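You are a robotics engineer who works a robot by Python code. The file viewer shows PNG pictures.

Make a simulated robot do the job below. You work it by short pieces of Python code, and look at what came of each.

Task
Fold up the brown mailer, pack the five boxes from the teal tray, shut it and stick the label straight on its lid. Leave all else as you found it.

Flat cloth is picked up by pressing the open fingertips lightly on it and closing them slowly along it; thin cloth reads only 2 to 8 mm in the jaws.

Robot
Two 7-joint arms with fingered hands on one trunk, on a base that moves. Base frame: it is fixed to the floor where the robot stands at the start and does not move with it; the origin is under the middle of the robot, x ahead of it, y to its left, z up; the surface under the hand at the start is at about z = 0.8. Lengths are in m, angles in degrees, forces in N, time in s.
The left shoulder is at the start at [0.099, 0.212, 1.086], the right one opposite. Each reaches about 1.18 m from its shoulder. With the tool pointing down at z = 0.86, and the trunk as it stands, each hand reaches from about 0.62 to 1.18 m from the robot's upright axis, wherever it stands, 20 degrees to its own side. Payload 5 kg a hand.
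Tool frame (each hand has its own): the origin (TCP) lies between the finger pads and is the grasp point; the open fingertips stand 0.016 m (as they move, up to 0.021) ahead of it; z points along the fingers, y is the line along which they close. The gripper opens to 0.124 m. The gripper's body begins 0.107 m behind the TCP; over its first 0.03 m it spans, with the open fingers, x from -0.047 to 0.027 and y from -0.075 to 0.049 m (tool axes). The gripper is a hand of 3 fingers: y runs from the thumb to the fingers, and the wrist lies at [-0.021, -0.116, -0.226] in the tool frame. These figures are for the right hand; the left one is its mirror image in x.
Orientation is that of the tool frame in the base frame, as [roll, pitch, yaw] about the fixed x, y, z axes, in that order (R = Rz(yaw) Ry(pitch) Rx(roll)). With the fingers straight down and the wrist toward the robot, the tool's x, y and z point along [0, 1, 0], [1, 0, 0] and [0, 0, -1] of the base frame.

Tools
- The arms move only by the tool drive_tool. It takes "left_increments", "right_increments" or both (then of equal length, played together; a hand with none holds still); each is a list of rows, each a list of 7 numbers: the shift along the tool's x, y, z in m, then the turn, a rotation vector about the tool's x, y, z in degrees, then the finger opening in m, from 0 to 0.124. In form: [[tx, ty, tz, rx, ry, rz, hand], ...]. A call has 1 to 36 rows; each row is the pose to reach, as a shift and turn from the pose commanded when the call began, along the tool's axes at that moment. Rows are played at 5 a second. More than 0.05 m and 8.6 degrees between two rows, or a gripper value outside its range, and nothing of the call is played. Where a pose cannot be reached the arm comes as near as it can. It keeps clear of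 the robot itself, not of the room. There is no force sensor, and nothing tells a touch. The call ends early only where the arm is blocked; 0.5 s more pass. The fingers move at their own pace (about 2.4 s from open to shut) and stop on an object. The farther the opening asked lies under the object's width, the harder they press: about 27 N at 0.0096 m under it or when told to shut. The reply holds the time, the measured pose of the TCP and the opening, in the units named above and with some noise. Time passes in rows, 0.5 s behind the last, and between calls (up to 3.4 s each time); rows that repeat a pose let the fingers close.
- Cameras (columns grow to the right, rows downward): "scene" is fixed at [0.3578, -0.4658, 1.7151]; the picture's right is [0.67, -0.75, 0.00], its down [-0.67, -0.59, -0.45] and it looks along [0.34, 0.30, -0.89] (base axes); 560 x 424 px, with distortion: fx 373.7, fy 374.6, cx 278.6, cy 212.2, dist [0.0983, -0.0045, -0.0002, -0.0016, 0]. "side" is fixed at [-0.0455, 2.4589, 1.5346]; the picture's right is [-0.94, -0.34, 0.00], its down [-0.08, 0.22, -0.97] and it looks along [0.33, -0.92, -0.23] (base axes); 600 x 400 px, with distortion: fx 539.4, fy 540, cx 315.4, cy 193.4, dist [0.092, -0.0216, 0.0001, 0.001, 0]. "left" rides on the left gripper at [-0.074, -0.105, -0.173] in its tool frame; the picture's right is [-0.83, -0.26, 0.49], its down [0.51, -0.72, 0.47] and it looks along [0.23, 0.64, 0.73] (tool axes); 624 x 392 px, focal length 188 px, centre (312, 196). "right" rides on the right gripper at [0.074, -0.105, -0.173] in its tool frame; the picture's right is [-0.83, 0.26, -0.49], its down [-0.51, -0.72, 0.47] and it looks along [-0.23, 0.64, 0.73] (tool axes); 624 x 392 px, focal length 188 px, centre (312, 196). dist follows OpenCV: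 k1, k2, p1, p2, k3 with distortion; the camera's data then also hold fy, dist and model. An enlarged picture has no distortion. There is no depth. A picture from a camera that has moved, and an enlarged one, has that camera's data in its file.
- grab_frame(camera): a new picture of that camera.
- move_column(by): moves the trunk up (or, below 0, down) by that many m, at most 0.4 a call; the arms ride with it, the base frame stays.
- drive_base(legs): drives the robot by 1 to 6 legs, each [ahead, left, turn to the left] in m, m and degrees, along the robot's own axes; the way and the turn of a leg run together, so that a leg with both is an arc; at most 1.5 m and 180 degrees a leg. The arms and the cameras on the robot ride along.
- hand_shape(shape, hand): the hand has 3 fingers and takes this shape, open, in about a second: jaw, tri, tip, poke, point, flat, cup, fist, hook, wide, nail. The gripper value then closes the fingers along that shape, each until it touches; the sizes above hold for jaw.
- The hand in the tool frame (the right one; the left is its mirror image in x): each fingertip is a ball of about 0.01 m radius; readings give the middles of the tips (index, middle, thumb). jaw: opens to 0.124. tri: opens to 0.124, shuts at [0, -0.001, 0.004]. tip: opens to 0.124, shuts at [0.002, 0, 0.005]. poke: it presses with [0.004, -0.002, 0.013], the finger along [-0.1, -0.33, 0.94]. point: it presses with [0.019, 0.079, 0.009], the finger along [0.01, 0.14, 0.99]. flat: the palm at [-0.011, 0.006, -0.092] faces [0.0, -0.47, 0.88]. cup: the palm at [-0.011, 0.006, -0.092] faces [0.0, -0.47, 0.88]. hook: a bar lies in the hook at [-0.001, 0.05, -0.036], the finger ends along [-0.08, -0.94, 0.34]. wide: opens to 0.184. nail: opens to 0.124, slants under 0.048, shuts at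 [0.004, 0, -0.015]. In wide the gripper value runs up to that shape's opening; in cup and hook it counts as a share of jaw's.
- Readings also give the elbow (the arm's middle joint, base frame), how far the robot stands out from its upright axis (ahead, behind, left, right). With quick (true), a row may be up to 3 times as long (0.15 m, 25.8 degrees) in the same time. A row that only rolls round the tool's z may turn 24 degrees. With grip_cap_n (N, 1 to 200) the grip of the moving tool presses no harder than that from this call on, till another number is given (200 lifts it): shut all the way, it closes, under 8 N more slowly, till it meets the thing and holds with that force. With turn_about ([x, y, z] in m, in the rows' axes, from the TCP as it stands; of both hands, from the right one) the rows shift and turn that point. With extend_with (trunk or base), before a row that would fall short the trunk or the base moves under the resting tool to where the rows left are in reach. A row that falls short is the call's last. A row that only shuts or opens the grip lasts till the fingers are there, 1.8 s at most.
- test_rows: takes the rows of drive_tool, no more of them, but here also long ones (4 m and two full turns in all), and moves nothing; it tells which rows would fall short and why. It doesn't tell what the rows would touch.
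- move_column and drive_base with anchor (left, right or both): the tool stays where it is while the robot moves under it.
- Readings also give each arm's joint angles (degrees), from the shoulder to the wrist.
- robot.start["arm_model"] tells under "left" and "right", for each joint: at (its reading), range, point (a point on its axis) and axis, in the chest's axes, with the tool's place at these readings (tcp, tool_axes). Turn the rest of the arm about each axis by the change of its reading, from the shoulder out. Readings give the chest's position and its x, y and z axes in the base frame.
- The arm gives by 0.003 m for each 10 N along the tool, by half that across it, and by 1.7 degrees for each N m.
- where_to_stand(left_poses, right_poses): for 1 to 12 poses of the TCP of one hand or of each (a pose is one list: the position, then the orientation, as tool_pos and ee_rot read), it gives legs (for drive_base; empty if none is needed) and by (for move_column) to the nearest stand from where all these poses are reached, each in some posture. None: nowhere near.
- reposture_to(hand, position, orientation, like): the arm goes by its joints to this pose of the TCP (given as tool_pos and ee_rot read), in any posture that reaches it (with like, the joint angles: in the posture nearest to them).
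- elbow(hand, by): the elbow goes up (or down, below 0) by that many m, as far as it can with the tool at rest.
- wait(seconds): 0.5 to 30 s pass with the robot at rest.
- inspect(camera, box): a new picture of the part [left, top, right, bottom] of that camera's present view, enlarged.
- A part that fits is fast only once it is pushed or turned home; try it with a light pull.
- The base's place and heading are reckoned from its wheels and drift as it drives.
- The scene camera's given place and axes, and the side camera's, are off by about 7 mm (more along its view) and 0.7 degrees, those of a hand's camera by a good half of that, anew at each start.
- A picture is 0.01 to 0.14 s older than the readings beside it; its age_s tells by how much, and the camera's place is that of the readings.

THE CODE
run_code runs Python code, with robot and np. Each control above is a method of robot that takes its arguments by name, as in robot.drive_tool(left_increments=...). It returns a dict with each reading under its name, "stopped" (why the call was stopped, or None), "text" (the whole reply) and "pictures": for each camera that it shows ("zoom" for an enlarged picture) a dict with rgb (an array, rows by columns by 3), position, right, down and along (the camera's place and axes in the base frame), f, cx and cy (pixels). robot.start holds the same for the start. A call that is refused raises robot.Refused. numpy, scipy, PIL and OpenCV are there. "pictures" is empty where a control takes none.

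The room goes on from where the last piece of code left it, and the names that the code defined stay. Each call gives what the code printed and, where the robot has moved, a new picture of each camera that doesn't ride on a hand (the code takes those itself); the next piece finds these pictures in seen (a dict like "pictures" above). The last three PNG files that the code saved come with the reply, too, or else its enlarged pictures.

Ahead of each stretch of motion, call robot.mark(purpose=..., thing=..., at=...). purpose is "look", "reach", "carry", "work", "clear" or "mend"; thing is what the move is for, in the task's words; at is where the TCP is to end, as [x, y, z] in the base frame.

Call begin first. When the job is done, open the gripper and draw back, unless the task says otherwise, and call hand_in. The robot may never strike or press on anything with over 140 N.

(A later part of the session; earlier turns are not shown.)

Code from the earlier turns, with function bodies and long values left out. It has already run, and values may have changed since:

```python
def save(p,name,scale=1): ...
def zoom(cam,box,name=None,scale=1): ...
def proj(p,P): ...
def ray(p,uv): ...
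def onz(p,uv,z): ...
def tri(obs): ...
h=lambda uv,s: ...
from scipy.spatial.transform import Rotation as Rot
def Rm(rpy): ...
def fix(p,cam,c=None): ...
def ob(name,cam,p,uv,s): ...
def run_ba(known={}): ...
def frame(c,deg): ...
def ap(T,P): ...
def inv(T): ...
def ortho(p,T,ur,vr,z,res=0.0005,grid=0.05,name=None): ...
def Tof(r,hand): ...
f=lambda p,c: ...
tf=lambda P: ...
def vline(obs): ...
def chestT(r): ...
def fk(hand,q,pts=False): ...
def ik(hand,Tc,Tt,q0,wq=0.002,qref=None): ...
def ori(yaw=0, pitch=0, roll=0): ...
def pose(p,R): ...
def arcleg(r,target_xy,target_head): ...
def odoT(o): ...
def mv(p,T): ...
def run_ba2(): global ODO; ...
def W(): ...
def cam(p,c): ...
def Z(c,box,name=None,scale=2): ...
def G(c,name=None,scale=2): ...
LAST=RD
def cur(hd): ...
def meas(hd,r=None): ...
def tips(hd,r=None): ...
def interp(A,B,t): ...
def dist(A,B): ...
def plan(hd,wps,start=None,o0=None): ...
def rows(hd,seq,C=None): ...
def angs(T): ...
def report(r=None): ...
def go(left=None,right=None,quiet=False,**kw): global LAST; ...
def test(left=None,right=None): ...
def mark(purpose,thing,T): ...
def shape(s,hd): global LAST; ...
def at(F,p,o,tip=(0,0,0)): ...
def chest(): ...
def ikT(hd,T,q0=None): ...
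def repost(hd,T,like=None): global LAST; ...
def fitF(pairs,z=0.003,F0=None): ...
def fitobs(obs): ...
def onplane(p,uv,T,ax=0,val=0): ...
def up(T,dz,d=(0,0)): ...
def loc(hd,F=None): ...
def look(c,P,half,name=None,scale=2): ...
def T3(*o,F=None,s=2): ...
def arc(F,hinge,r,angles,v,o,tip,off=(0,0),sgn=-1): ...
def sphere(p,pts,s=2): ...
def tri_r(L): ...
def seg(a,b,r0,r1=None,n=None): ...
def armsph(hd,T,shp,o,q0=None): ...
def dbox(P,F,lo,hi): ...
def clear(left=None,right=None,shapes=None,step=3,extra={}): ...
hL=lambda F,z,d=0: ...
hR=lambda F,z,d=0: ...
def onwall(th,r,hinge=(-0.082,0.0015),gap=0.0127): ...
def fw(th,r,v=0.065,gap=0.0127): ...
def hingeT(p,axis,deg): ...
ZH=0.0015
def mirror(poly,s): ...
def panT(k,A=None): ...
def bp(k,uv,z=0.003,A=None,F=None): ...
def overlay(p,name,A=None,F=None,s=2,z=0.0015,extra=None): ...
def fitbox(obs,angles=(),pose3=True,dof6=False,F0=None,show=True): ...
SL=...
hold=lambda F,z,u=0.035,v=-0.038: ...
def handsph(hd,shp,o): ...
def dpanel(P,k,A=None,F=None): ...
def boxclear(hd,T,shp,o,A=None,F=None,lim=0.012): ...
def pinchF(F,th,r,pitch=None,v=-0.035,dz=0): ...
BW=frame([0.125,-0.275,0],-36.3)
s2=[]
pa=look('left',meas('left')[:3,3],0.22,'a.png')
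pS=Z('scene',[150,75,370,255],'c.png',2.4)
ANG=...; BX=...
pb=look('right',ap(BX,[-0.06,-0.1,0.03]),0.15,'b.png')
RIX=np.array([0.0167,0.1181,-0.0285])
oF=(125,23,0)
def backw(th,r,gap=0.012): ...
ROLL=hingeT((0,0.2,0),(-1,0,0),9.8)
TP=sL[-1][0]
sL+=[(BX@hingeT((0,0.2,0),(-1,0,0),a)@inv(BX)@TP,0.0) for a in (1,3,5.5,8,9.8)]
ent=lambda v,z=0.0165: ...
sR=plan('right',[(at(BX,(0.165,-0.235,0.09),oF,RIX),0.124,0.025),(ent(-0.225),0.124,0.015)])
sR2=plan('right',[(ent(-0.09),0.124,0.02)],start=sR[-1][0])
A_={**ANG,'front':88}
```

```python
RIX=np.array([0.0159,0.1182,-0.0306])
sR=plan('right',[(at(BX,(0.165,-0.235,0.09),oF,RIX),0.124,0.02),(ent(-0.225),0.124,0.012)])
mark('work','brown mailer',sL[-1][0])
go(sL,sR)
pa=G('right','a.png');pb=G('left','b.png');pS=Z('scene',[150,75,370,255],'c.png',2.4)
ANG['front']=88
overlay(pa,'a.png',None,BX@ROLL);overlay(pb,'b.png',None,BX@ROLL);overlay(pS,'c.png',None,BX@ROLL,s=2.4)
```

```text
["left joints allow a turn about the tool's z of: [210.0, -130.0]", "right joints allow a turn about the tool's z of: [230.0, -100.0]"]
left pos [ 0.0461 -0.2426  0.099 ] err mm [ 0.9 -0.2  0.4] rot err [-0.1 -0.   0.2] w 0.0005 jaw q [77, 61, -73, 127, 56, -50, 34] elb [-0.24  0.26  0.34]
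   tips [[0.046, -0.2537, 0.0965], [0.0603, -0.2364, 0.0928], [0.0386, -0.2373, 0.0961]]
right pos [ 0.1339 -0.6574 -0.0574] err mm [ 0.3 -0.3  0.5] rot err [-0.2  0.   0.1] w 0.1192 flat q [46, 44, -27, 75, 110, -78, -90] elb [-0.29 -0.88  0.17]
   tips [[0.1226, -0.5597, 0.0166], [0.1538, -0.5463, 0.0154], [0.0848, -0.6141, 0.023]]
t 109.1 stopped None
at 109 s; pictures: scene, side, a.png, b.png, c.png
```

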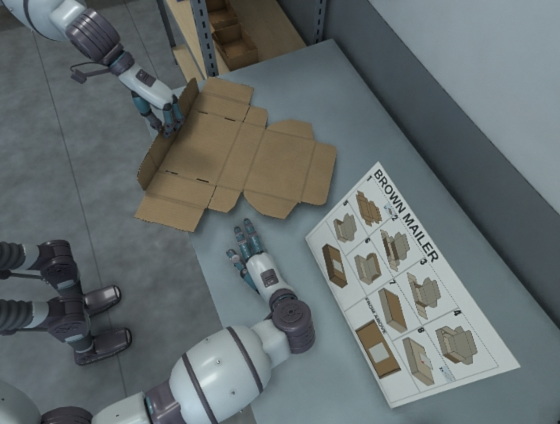

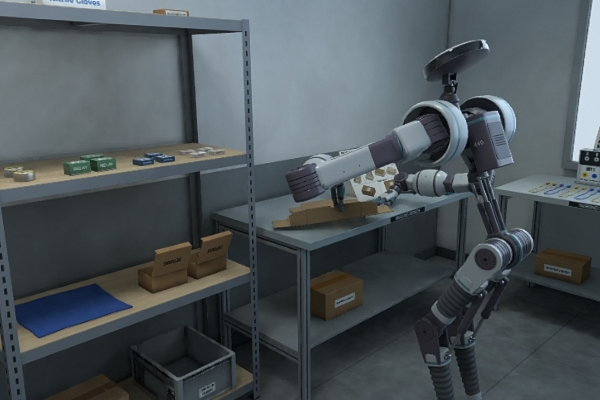

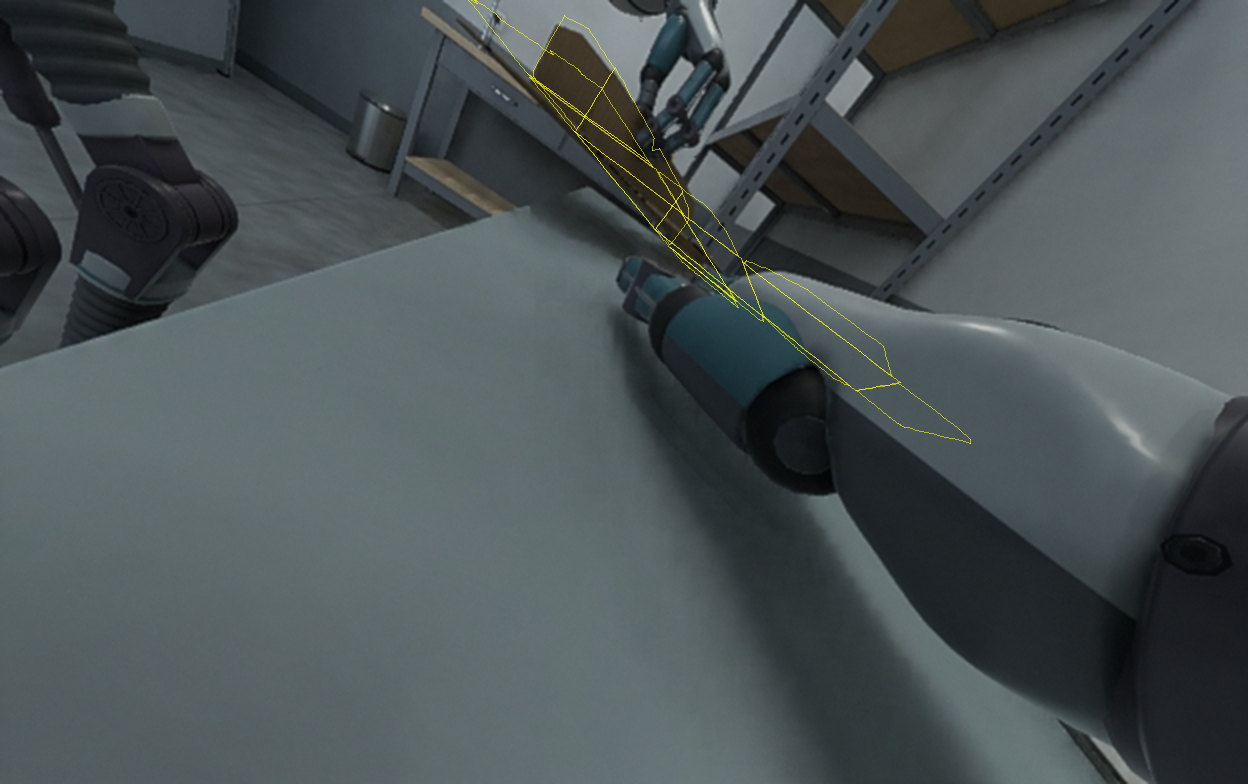

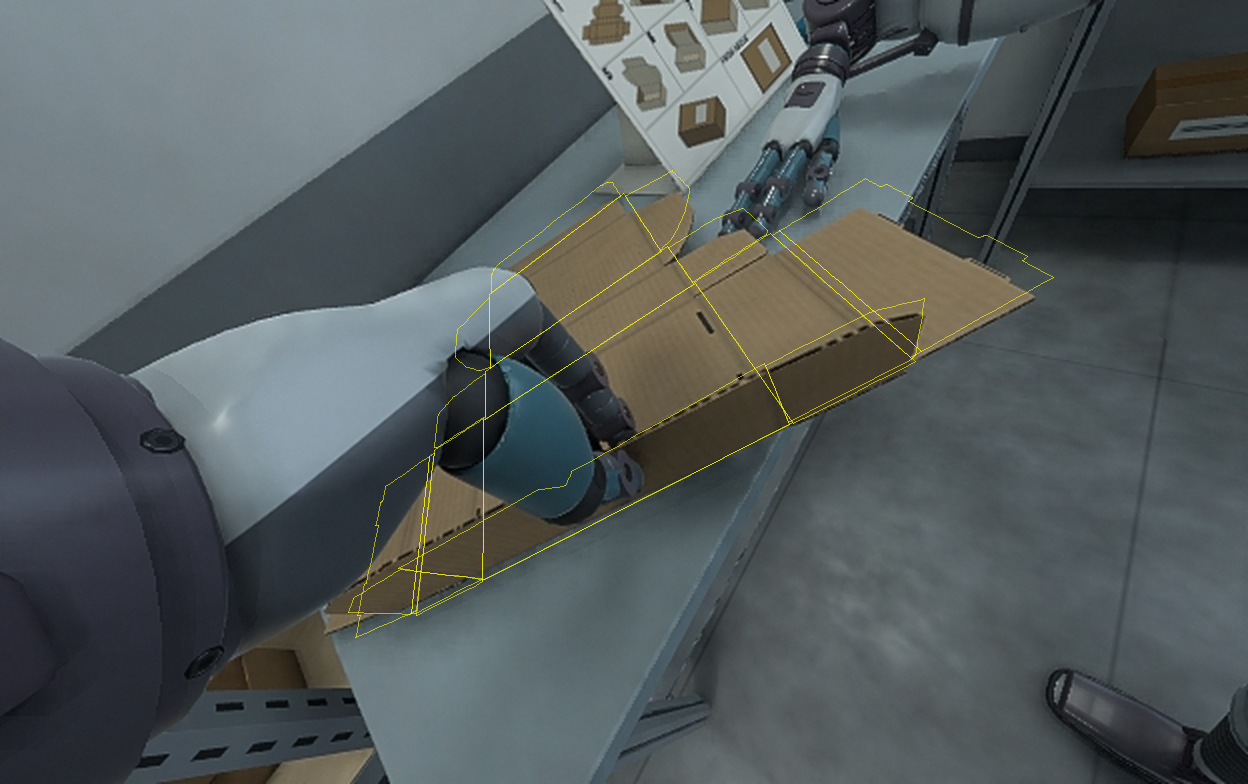

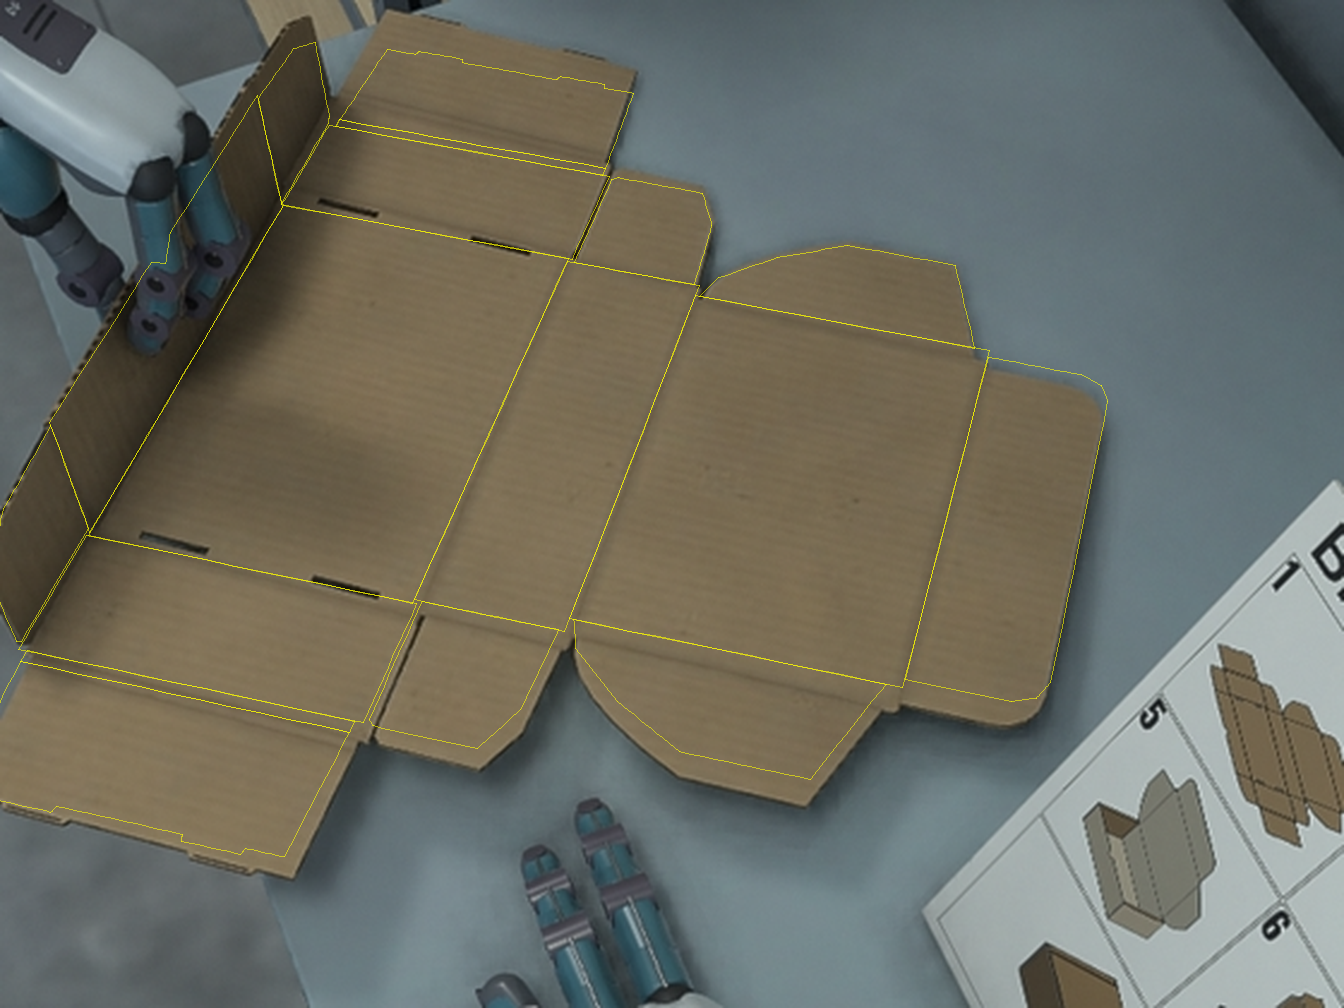

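```python
def TT(*o,F=None):
    P,e=tri([(p,h(uv,s)) for p,uv,s in o]);return ap(inv(BX if F is None else F),P).round(4),round(max(e),4)
print(TT((pS,(808,803),2.4),(pb,(683,193),2)),TT((pS,(480,768),2.4),(pb,(745,229),2)),TT((pS,(572,645),2.4),(pb,(668,264),2)),TT((pS,(294,876),2.4),(pb,(862,209),2)),TT((pS,(312,579),2.4),(pb,(712,333),2)))
print(loc('right'))
```

```text
(array([ 0.2827, -0.1768,  0.0386]), 0.0038) (array([ 0.1353, -0.1952,  0.0487]), 0.0001) (array([ 0.1555, -0.1163,  0.0373]), 0.0003) (array([ 0.0738, -0.2704,  0.0588]), 0.0004) (array([ 0.0263, -0.1144,  0.0462]), 0.0008)
[[ 0.1722 -0.2249  0.0166]
 [ 0.1886 -0.1953  0.0154]
 [ 0.1757 -0.2911  0.023 ]]
at 109 s; pictures: none, as the robot has not moved
```

```python
rl=lambda a:BX@hingeT((0,0.2,0),(-1,0,0),a)@inv(BX)@TP
sR=plan('right',[(ent(-0.09),0.124,0.018)])
sL=[(rl(a),0.0) for a in (10.5,11.5,12.3)];sL+=[sL[-1]]*(len(sR)-3)
sL+=[(rl(a),0.0) for a in (11,8.5,6,3.5,1.5,0.3)]
def strad(z,pitch=0,o=0.062,v=-0.035,uz=None):
    th=np.array([0,-(0.011+o*0.49),0.0035]);return at(BX,(-0.0835-0.0112,v,z),(0,pitch,0),th)
sL+=plan('left',[(up(rl(0.3),-0.003),0.02,0.01),(strad(0.03)@pose([0,-0.004,0],np.eye(3)),0.062,0.012),(strad(0.0128),0.062,0.007)],start=sL[-1][0],o0=0.0)
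mark('reach','lid and back wall of the mailer',sR[-1][0])
go(sL,sR)
print(loc('left'),loc('right'))
pb=G('left','b.png');pS=Z('scene',[150,75,370,255],'c.png',2.4)
overlay(pb,'b.png',{**ANG,'back':12});overlay(pS,'c.png',{**ANG,'back':12},s=2.4)
```

```text
["left joints allow a turn about the tool's z of: [210.0, -80.0]", "right joints allow a turn about the tool's z of: [230.0, -100.0]"]
left pos [ 0.061  -0.2701  0.0224] err mm [0.4 1.3 6.1] rot err [-0.9 -0.5  0.3] w 0.0604 jaw q [73, 52, -76, 123, 38, -55, 38] elb [-0.21  0.22  0.29]
   tips [[0.0874, -0.3003, 0.0192], [0.1021, -0.2815, 0.0191], [0.0283, -0.2438, 0.0185]]
right pos [ 0.2149 -0.5506 -0.0578] err mm [-1.4 -0.2  0.1] rot err [ 0.   0.1 -0.2] w 0.1192 flat q [57, 33, -34, 66, 104, -75, -86] elb [-0.21 -0.81  0.16]
   tips [[0.2033, -0.4529, 0.0149], [0.2354, -0.4398, 0.0153], [0.1661, -0.5073, 0.0228]]
t 114.9 stopped None
[[-0.0144 -0.0414  0.0192]
 [-0.0143 -0.0175  0.0191]
 [-0.0957 -0.0329  0.0185]] [[ 0.1707 -0.0911  0.0149]
 [ 0.188  -0.0611  0.0153]
 [ 0.1746 -0.1569  0.0228]]
at 116 s; pictures: scene, side, b.png, c.png
```

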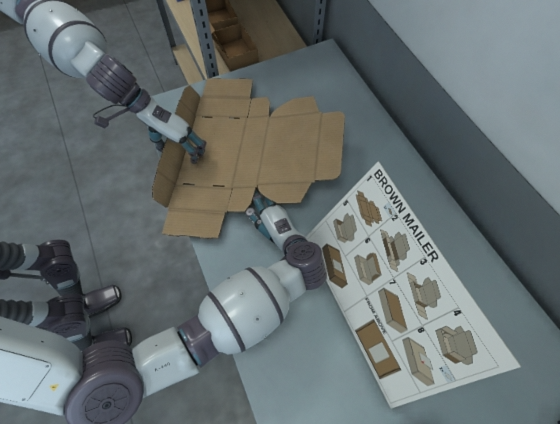

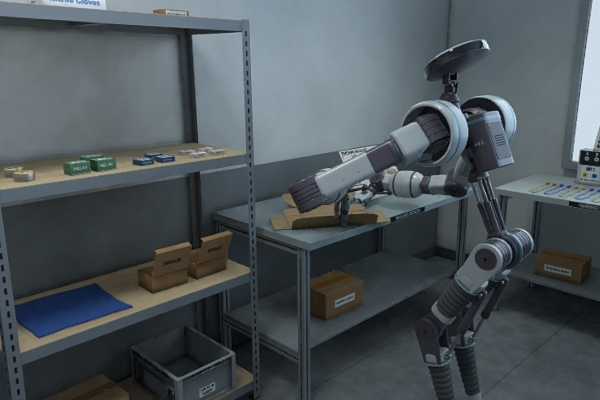

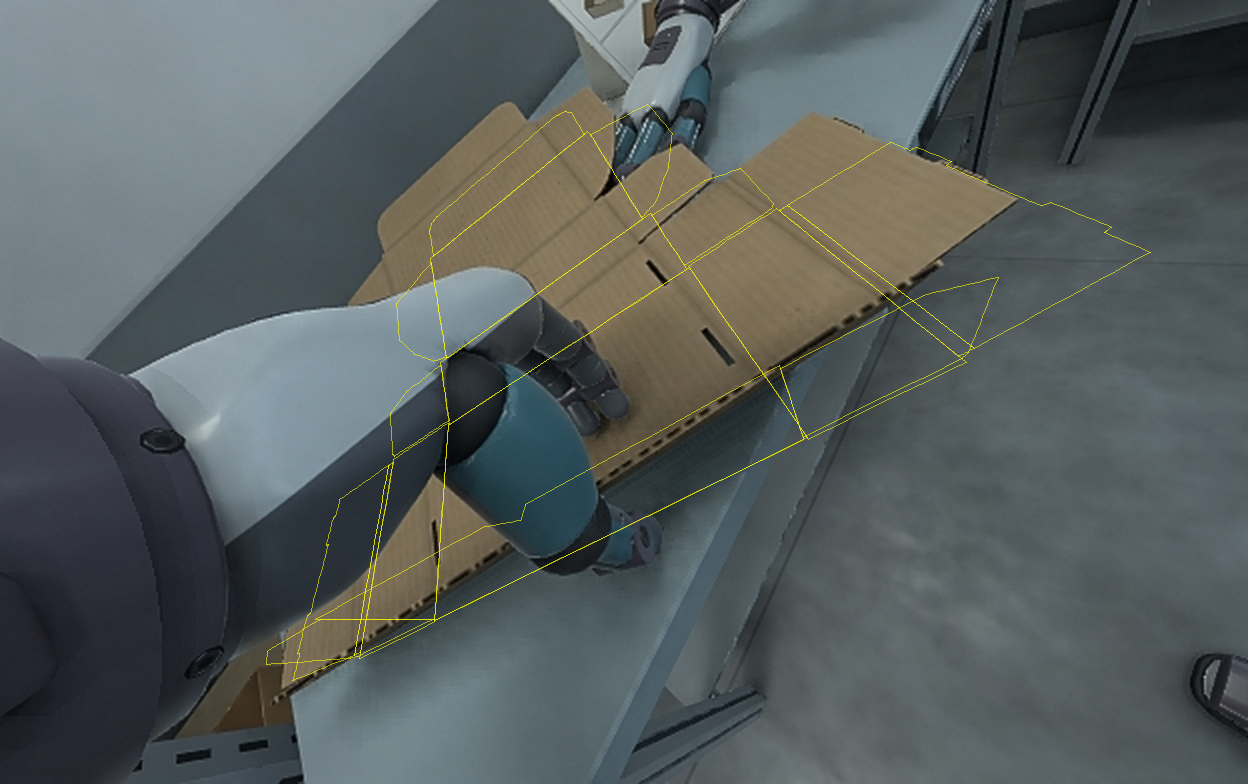

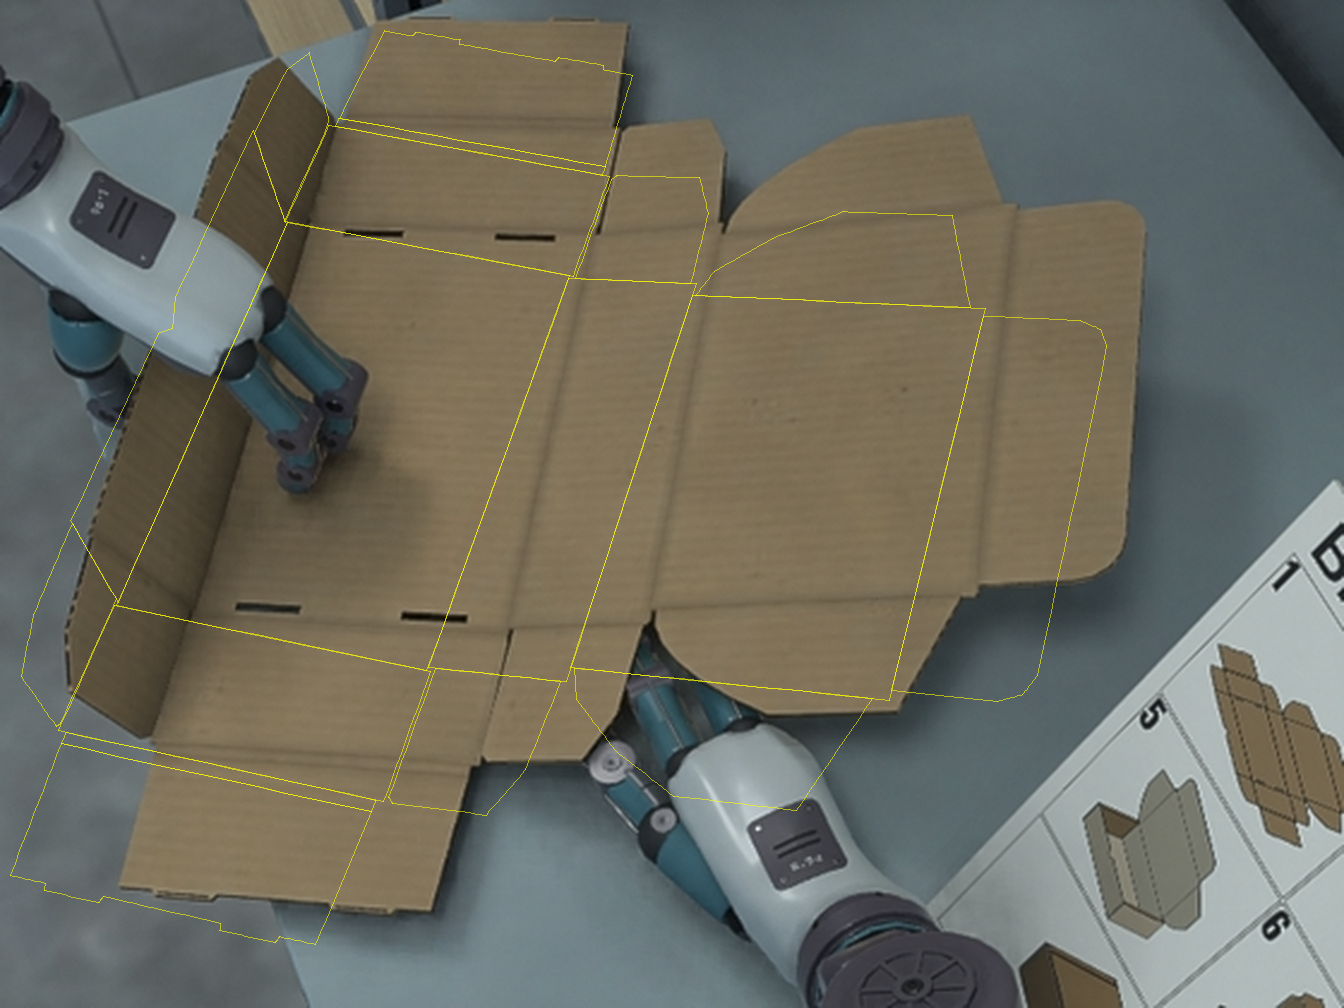

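```python
ANG.update(front=72,back=12)
obs=[('base',SL[k],pS,uv,2.4) for k,uv in {'L1a':(344,233),'L1b':(403,234),'L2a':(496,236),'L2b':(555,238),'R1a':(237,606),'R1b':(300,609),'R2a':(402,615),'R2b':(466,619)}.items()]
obs+=[('base',SL['R1a'],pb,(731,364),2),('base',SL['R1b'],pb,(705,328),2),('base',SL['R2a'],pb,(665,283),2),('base',SL['R2b'],pb,(650,261),2),('base',SL['L1b'],pb,(435,521),2)]
obs+=[('efR',(-0.136,-0.202,0.0015),pb,(940,263),2),('efR',(-0.136,-0.202,0.0015),pS,(71,690),2.4),('efL',(-0.136,0.202,0.0015),pS,(278,59),2.4),('ebR',(0.137,-0.202),pS,(582,760),2.4),('ebR',(0.137,-0.202),pb,(681,144),2),('dustR',(0.285,-0.1805),pS,(899,710),2.4),('dustR',(0.285,-0.1805),pb,(589,87),2),('dustL',(0.285,0.1805),pS,(968,116),2.4),('lid',(0.315,-0.118),pS,(977,596),2.4),('lid',(0.315,0.118),pS,(1017,205),2.4),('ebL',(0.137,0.202),pS,(708,119),2.4),('lid',(0.157,-0.118),pS,(654,611),2.4),('lid',(0.157,-0.118),pb,(597,198),2)]
F6,A6=fitbox(obs,['front','back','lid','dustR','ebR'],dof6=True)
print(loc('left',F6),loc('right',F6))
pa=look('left',tips('left')[0],0.1,'a.png');pd_=look('side',ap(F6,[0,0,0.03]),0.35,'b.png')
```

```text
pose [ 0.1503 -0.2827  0.0079] [ -0.1  -6.  -31.8] {'front': np.float64(67.1), 'back': np.float64(9.7), 'lid': np.float64(0.7), 'dustR': np.float64(2.6), 'ebR': np.float64(3.0)} res mm [0.2 0.7 0.7 0.5 0.9 0.8 0.5 0.5 0.8 1.1 1.6 1.8 1.3 0.6 0.8 0.4 0.4 0.8 1.5 1.  1.7 0.2 1.1 1.6 0.4 2.8]
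[[-0.0428 -0.0481  0.0158]
 [-0.0402 -0.0244  0.0155]
 [-0.1224 -0.0312  0.0236]] [[ 0.1347 -0.1167 -0.0074]
 [ 0.155  -0.0886 -0.009 ]
 [ 0.1326 -0.1825  0.0006]]
at 116 s; pictures: a.png, b.png
```

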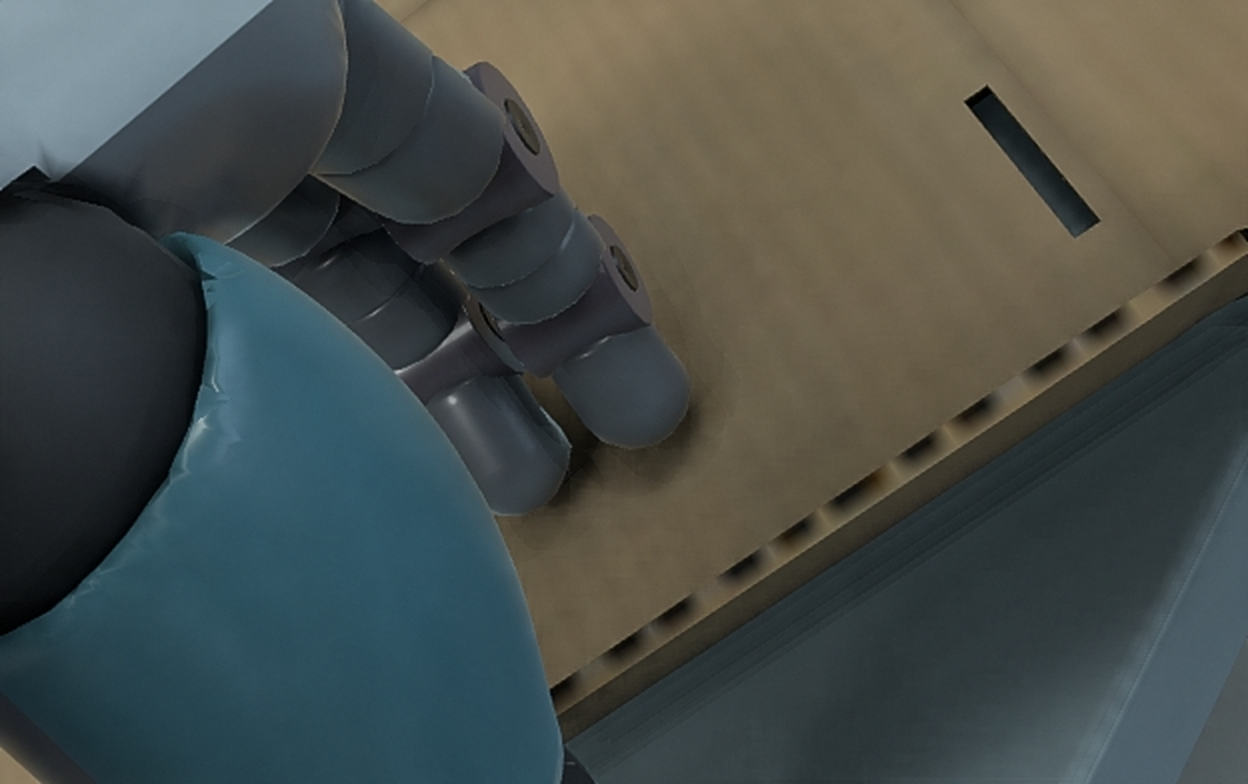

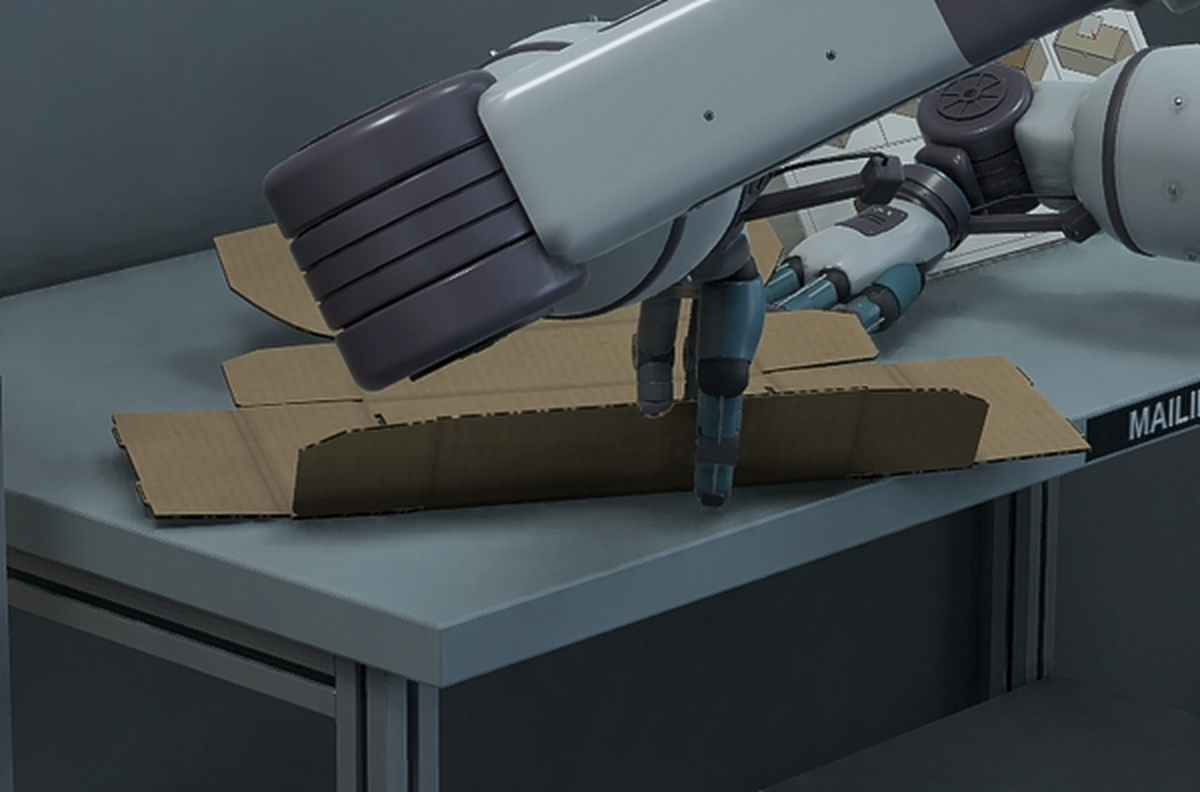

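```python
BX=frame([0.1503,-0.2827,0],-31.8);ANG.update(front=67,back=15)
print(loc('left'),ap(inv(BX),cur('left')[:3,3]))
thL=loc('left')[2].copy()
def thumbpt(o): return np.array([0,-(0.011+o*0.49),0.004-0.002*o/0.124])
def stradL(u,z,pitch,o,v=thL[1],yaw=-6): return at(BX,(u,v,z),(yaw,pitch,0),thumbpt(o))
sL=plan('left',[(stradL(thL[0],0.0155,0,0.062),0.062,0.004),(stradL(thL[0],0.0145,0,0.105),0.105,0.01),(stradL(thL[0],0.0112,0,0.105),0.105,0.003)])
def rsweep(th):
    r=0.088-0.0105*np.radians(th-15);u,z=backw(th,r);y=np.interp(th,[15,70,120,170],[113,123,123,105]);p=np.interp(th,[15,60,120,170],[23,20,15,10])
    return at(BX,(u,-0.092,max(z,0.0165)),(y,p,0),RIX)
sR=plan('right',[(rsweep(18),0.124,0.012)])
clear(sL,sR)
sw=[(rsweep(th),0.124) for th in np.arange(20,171,5)]
clear([sL[-1]],sw);test(None,sw)
for th in range(20,171,10):
    A_={**ANG,'back':th};print(th,boxclear('right',rsweep(th),'flat',0,A_,lim=0.004),boxclear('left',sL[-1][0],'jaw',0.105,A_,lim=0.0) if th>100 and th<140 else '')
```

```text
[[-0.0442 -0.0481  0.0192]
 [-0.0416 -0.0244  0.0191]
 [-0.1242 -0.0312  0.0185]] [-0.0822 -0.0377  0.0163]
clear: {('left', 'table(hand)'): (-0.001, 6), ('right', 'board'): (0.025, 3), ('right', 'stand'): (0.032, 3), ('right', 'table(arm)'): (0.03, 6), ('right', 'table(hand)'): (0.001, 0)} ik err 0.0 {'left': [70, 49, -72, 119, 39, -58, 34], 'right': [58, 30, -29, 64, 99, -74, -84]}
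clear: {('left', 'table(hand)'): (-0.001, 0), ('right', 'board'): (0.026, 0), ('right', 'stand'): (0.035, 0), ('right', 'table(arm)'): (0.035, 0), ('right', 'table(hand)'): (0.004, 0), 'LR': (0.021, 30)} ik err 0.0 {'left': [66, 48, -67, 119, 39, -60, 32], 'right': [49, 46, -42, 103, 82, -55, -45]}
right_increments 31 every row is in reach
right fingertips at the last pose, as now bent (base frame): [[0.675, 0.052, 0.823], [0.707, 0.04, 0.818], [0.614, 0.034, 0.842]]
20 {'lid': (-1, (16, 92, -47)), 'ebR': (-7, (59, 65, -56)), 'dustR': (-8, (11, 30, -90))} 
30 {'lid': (1, (17, 118, -28)), 'ebR': (-6, (59, 65, -56)), 'dustR': (-1, (11, 30, -90))} 
40 {'back': (3, (17, 118, -28)), 'lid': (1, (17, 118, -28)), 'ebR': (-4, (59, 65, -56))} 
50 {'back': (2, (17, 118, -28)), 'lid': (1, (17, 118, -28)), 'ebR': (-2, (59, 65, -56))} 
60 {'back': (1, (17, 118, -28)), 'lid': (0, (17, 118, -28)), 'ebR': (0, (59, 65, -56))} 
70 {'back': (0, (17, 118, -28)), 'lid': (0, (17, 118, -28)), 'ebR': (2, (59, 65, -56))} 
80 {'back': (-1, (17, 118, -28)), 'lid': (-1, (17, 118, -28)), 'ebR': (3, (59, 65, -56))} 
90 {'back': (-1, (17, 118, -28)), 'lid': (-1, (17, 118, -28)), 'ebR': (3, (59, 65, -56))} 
100 {'back': (-1, (17, 118, -28)), 'lid': (-1, (17, 118, -28)), 'ebR': (4, (59, 65, -56))} 
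110 {'back': (-2, (17, 118, -28)), 'lid': (0, (17, 118, -28))} {'base': (-4, (-8, 62, 5)), 'front': (-9, (0, -52, -52))}
120 {'back': (-2, (17, 118, -28)), 'lid': (0, (17, 118, -28))} {'base': (-4, (-8, 62, 5)), 'front': (-9, (0, -52, -52))}
130 {'back': (-2, (17, 118, -28)), 'lid': (1, (17, 118, -28))} {'base': (-4, (-8, 62, 5)), 'front': (-9, (0, -52, -52)), 'tuck': (-1, (0, -116, -226))}
140 {'back': (-2, (17, 118, -28)), 'lid': (2, (17, 118, -28))} 
150 {'back': (-2, (17, 118, -28)), 'lid': (3, (17, 118, -28))} 
160 {'back': (-2, (17, 118, -28)), 'lid': (4, (17, 118, -28))} 
170 {'base': (2, (-15, 128, -21)), 'back': (-3, (-15, 128, -21))}
at 116 s; pictures: scene, side
```

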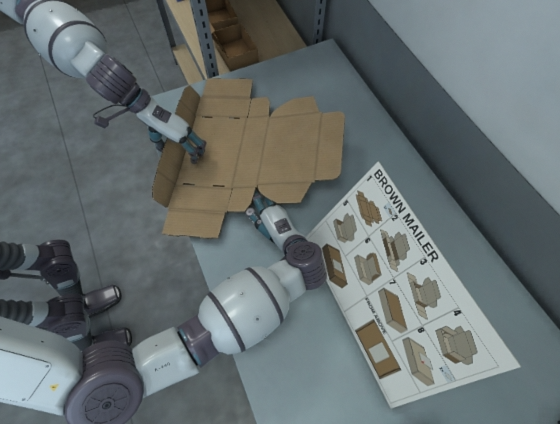

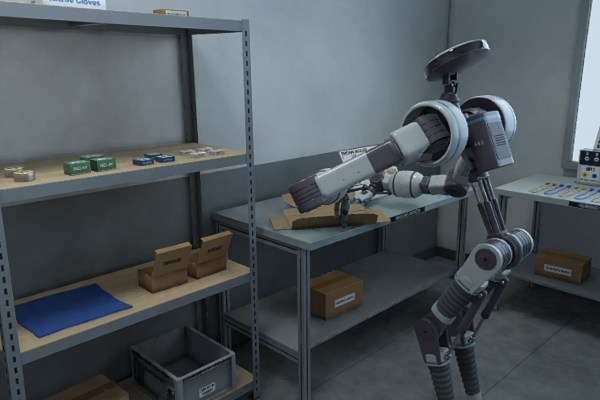

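```python
mark('work','back wall of the mailer',rsweep(115))
n=max(len(sL),len(sR))
sR_=[(cur('right'),0.124)]*3+sR
sR_+=[sR_[-1]]*(len(sL)-len(sR_))
sR_+=[(rsweep(th),0.124) for th in [21,26,32,39,46,53,60,67,74,81,88,95,102,108,113,116]]
go(sL,sR_)
print(loc('left'),loc('right'))
pb=G('left','b.png');pS=Z('scene',[130,50,350,230],'c.png',2.4);pa=G('right','a.png')
A_={**ANG,'back':116,'front':72};overlay(pb,'b.png',A_);overlay(pS,'c.png',A_,s=2.4);overlay(pa,'a.png',A_)
```

```text
["left joints allow a turn about the tool's z of: [210.0, -80.0]", "right joints allow a turn about the tool's z of: [160.0, -120.0]"]
left pos [ 0.0799 -0.2829  0.0173] err mm [ 2.3 -0.8  3.8] rot err [-0.5 -0.8  0.3] w 0.1018 jaw q [75, 50, -77, 120, 38, -55, 38] elb [-0.2   0.21  0.28]
   tips [[0.1218, -0.3253, 0.0132], [0.1379, -0.3071, 0.0144], [0.0292, -0.2438, 0.0128]]
right pos [ 0.1707 -0.4998  0.0084] err mm [-1.3 -1.  -0.1] rot err [-0.2 -0.  -0.3] w 0.1192 flat q [58, 38, -38, 85, 97, -74, -70] elb [-0.21 -0.84  0.18]
   tips [[0.1522, -0.3944, 0.0661], [0.1841, -0.3781, 0.0661], [0.1173, -0.4492, 0.0824]]
t 120.8 stopped None
[[-0.0017 -0.0512  0.0132]
 [ 0.0023 -0.0273  0.0144]
 [-0.1234 -0.0308  0.0128]] [[ 0.0605 -0.0939  0.0661]
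 [ 0.079  -0.0633  0.0661]
 [ 0.0597 -0.1589  0.0824]]
at 121 s; pictures: scene, side, b.png, c.png, a.png
```

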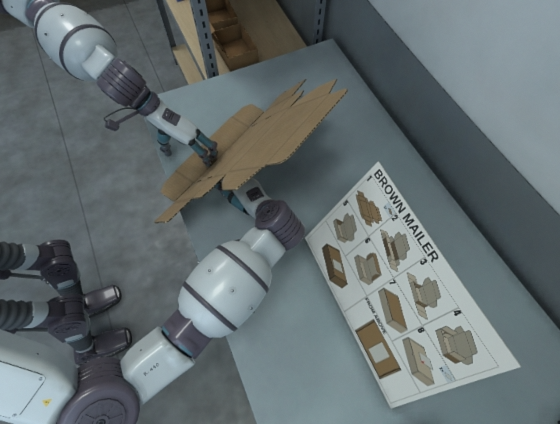

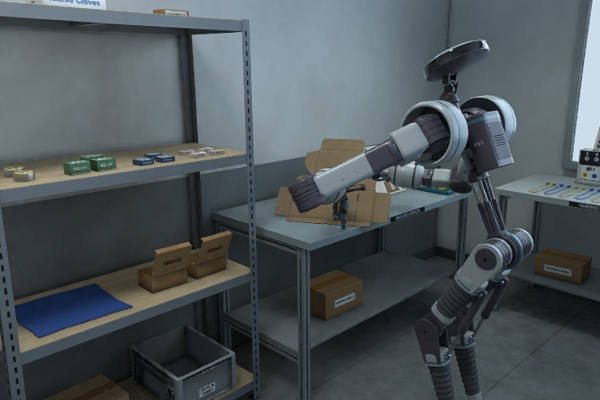

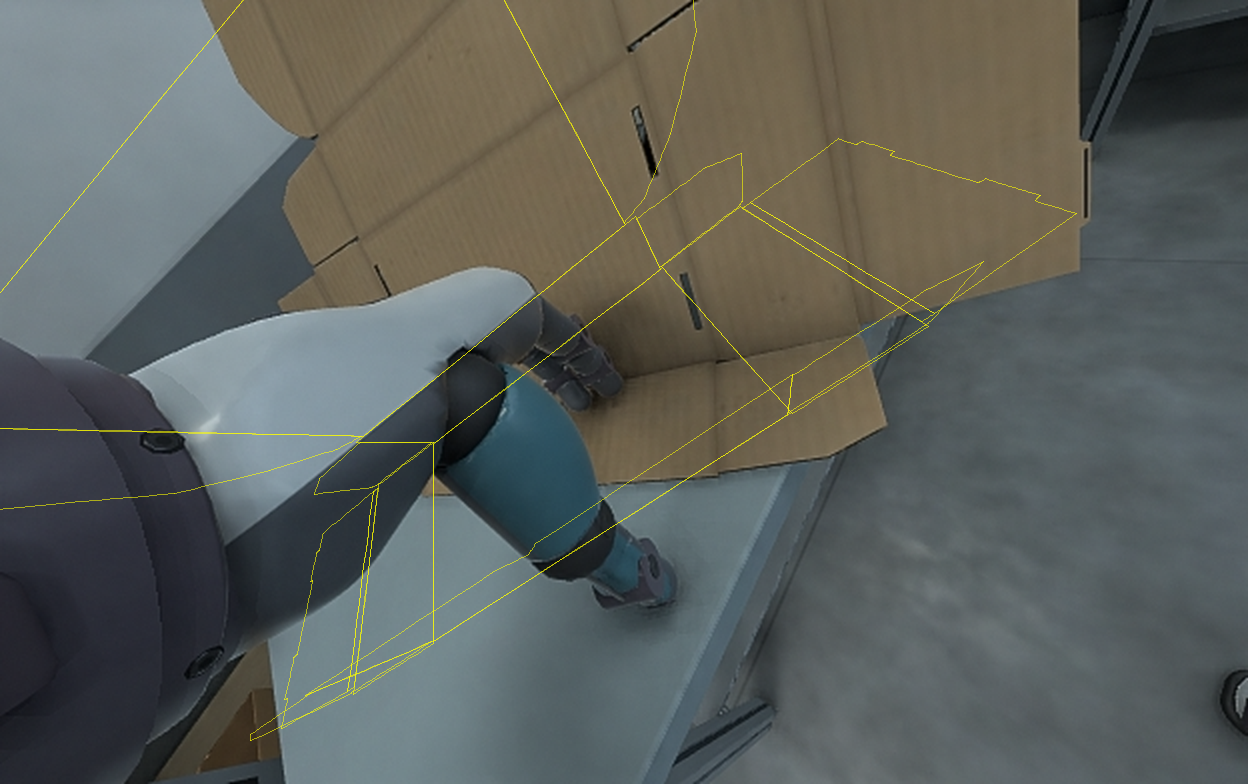

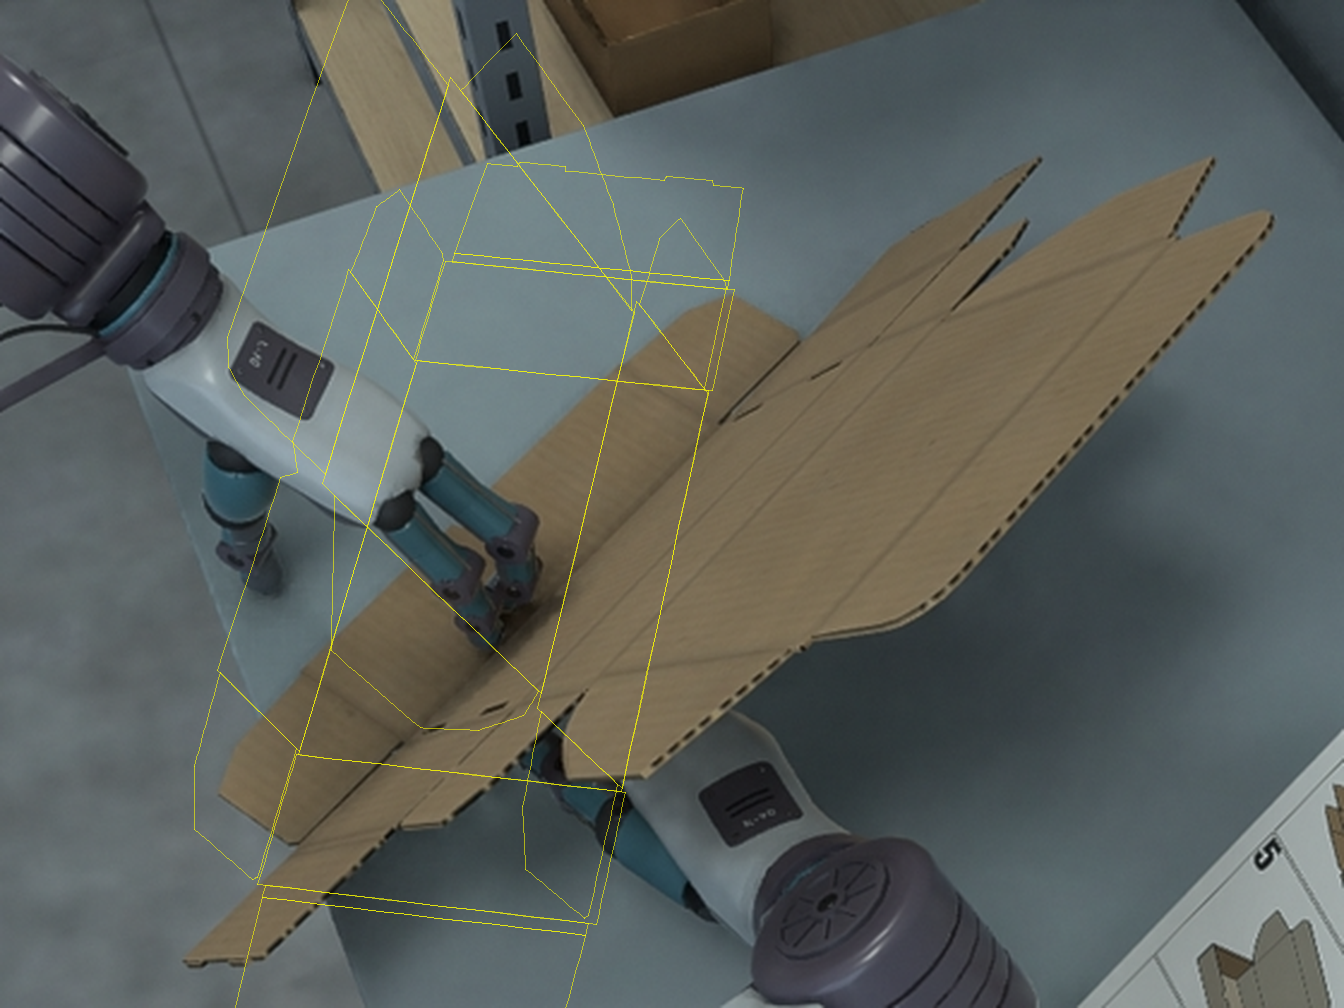

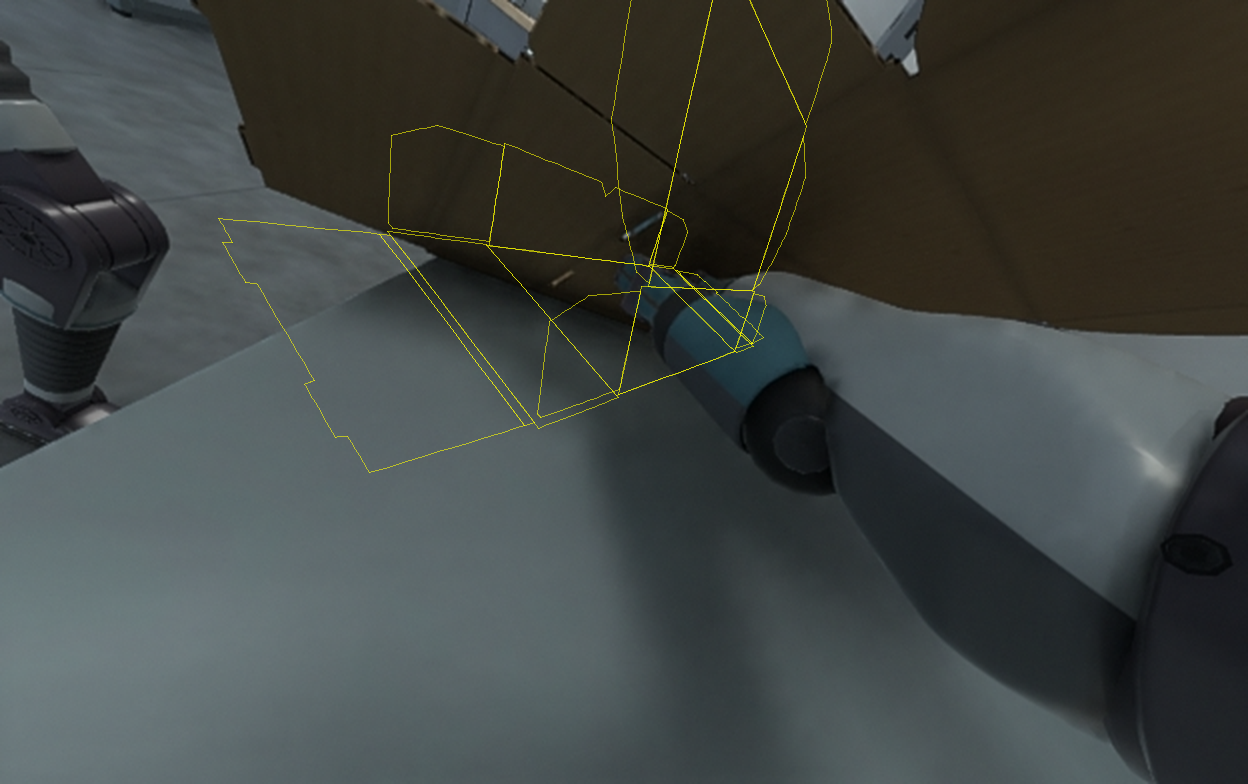

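```python
F0=frame([0.25,-0.36,0.065],-55)@pose([0,0,0],Rot.from_euler('y',-55,degrees=True).as_matrix())
ANG.update(front=57,back=3,lid=0)
obs=[('base',SL[k],pS,uv,2.4) for k,uv in {'L1a':(737,419),'L1b':(761,406),'L2a':(812,379),'L2b':(839,364),'R1b':(446,725),'R2a':(482,713),'R2b':(506,705)}.items()]
obs+=[('base',SL['R1a'],pb,(698,328),2),('base',SL['R1b'],pb,(684,274),2),('base',SL['R2a'],pb,(655,174),2),('base',SL['R2b'],pb,(635,107),2),('base',SL['L2b'],pb,(376,265),2)]
obs+=[('efR',(-0.136,-0.202),pb,(886,423),2),('efR',(-0.136,-0.202),pS,(219,793),2.4),('front',(-0.154,-0.126),pb,(718,474),2),('efL',(-0.136,0.202),pS,(733,293),2.4),('dustL',(0.285,0.1805,0.0015),pS,(1214,159),2.4),('innerL',(0.0755,0.279,0.0015),pS,(1040,158),2.4),('ebL',(0.137,0.202,0.0015),pS,(1026,220),2.4),('lid',(0.315,0.118),pS,(1176,236),2.4),('lid',(0.157,0.118),pb,(317,135),2),('back',(0.155,0.126),pb,(316,146),2)]
F6,A6=fitbox(obs,['front','back','lid'],dof6=True,F0=F0)
print(loc('left',F6),loc('right',F6))
overlay(pS,'c.png',A6,F6,s=2.4)
pd_=look('side',ap(F6,[0.1,0,0.0]),0.45,'b.png');overlay(pd_,'b.png',A6,F6)
print('hinge ends',ap(F6,[[-0.082,0.128,0],[-0.082,-0.128,0],[-0.082,0,0]]),'tuck',bp('tuck',(0.381,-0.1),A=A6,F=F6),bp('dustR',(0.285,-0.18),A=A6,F=F6))
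```

```text
pose [ 0.1994 -0.3492  0.0652] [  0.  -52.7 -60.9] {'front': np.float64(55.7), 'back': np.float64(-5.2), 'lid': np.float64(0.3)} res mm [1.3 0.8 1.6 1.8 0.6 0.3 0.8 3.1 1.6 1.6 0.9 2.4 2.  0.9 1.1 0.8 1.5 2.8 1.8 2.4 0.3 1.9]
[[-0.0768 -0.0562  0.0152]
 [-0.0808 -0.0333  0.0223]
 [-0.1475 -0.0975  0.1075]] [[ 0.0108 -0.0632 -0.0127]
 [ 0.0115 -0.0274 -0.0136]
 [ 0.0425 -0.1204 -0.0273]]
hinge ends [[ 0.2871 -0.2436 -0.    ]
 [ 0.0634 -0.3681 -0.0001]
 [ 0.1753 -0.3058 -0.0001]] tuck [ 0.2328 -0.615   0.3536] [ 0.1315 -0.5975  0.2825]
at 121 s; pictures: c.png, b.png
```

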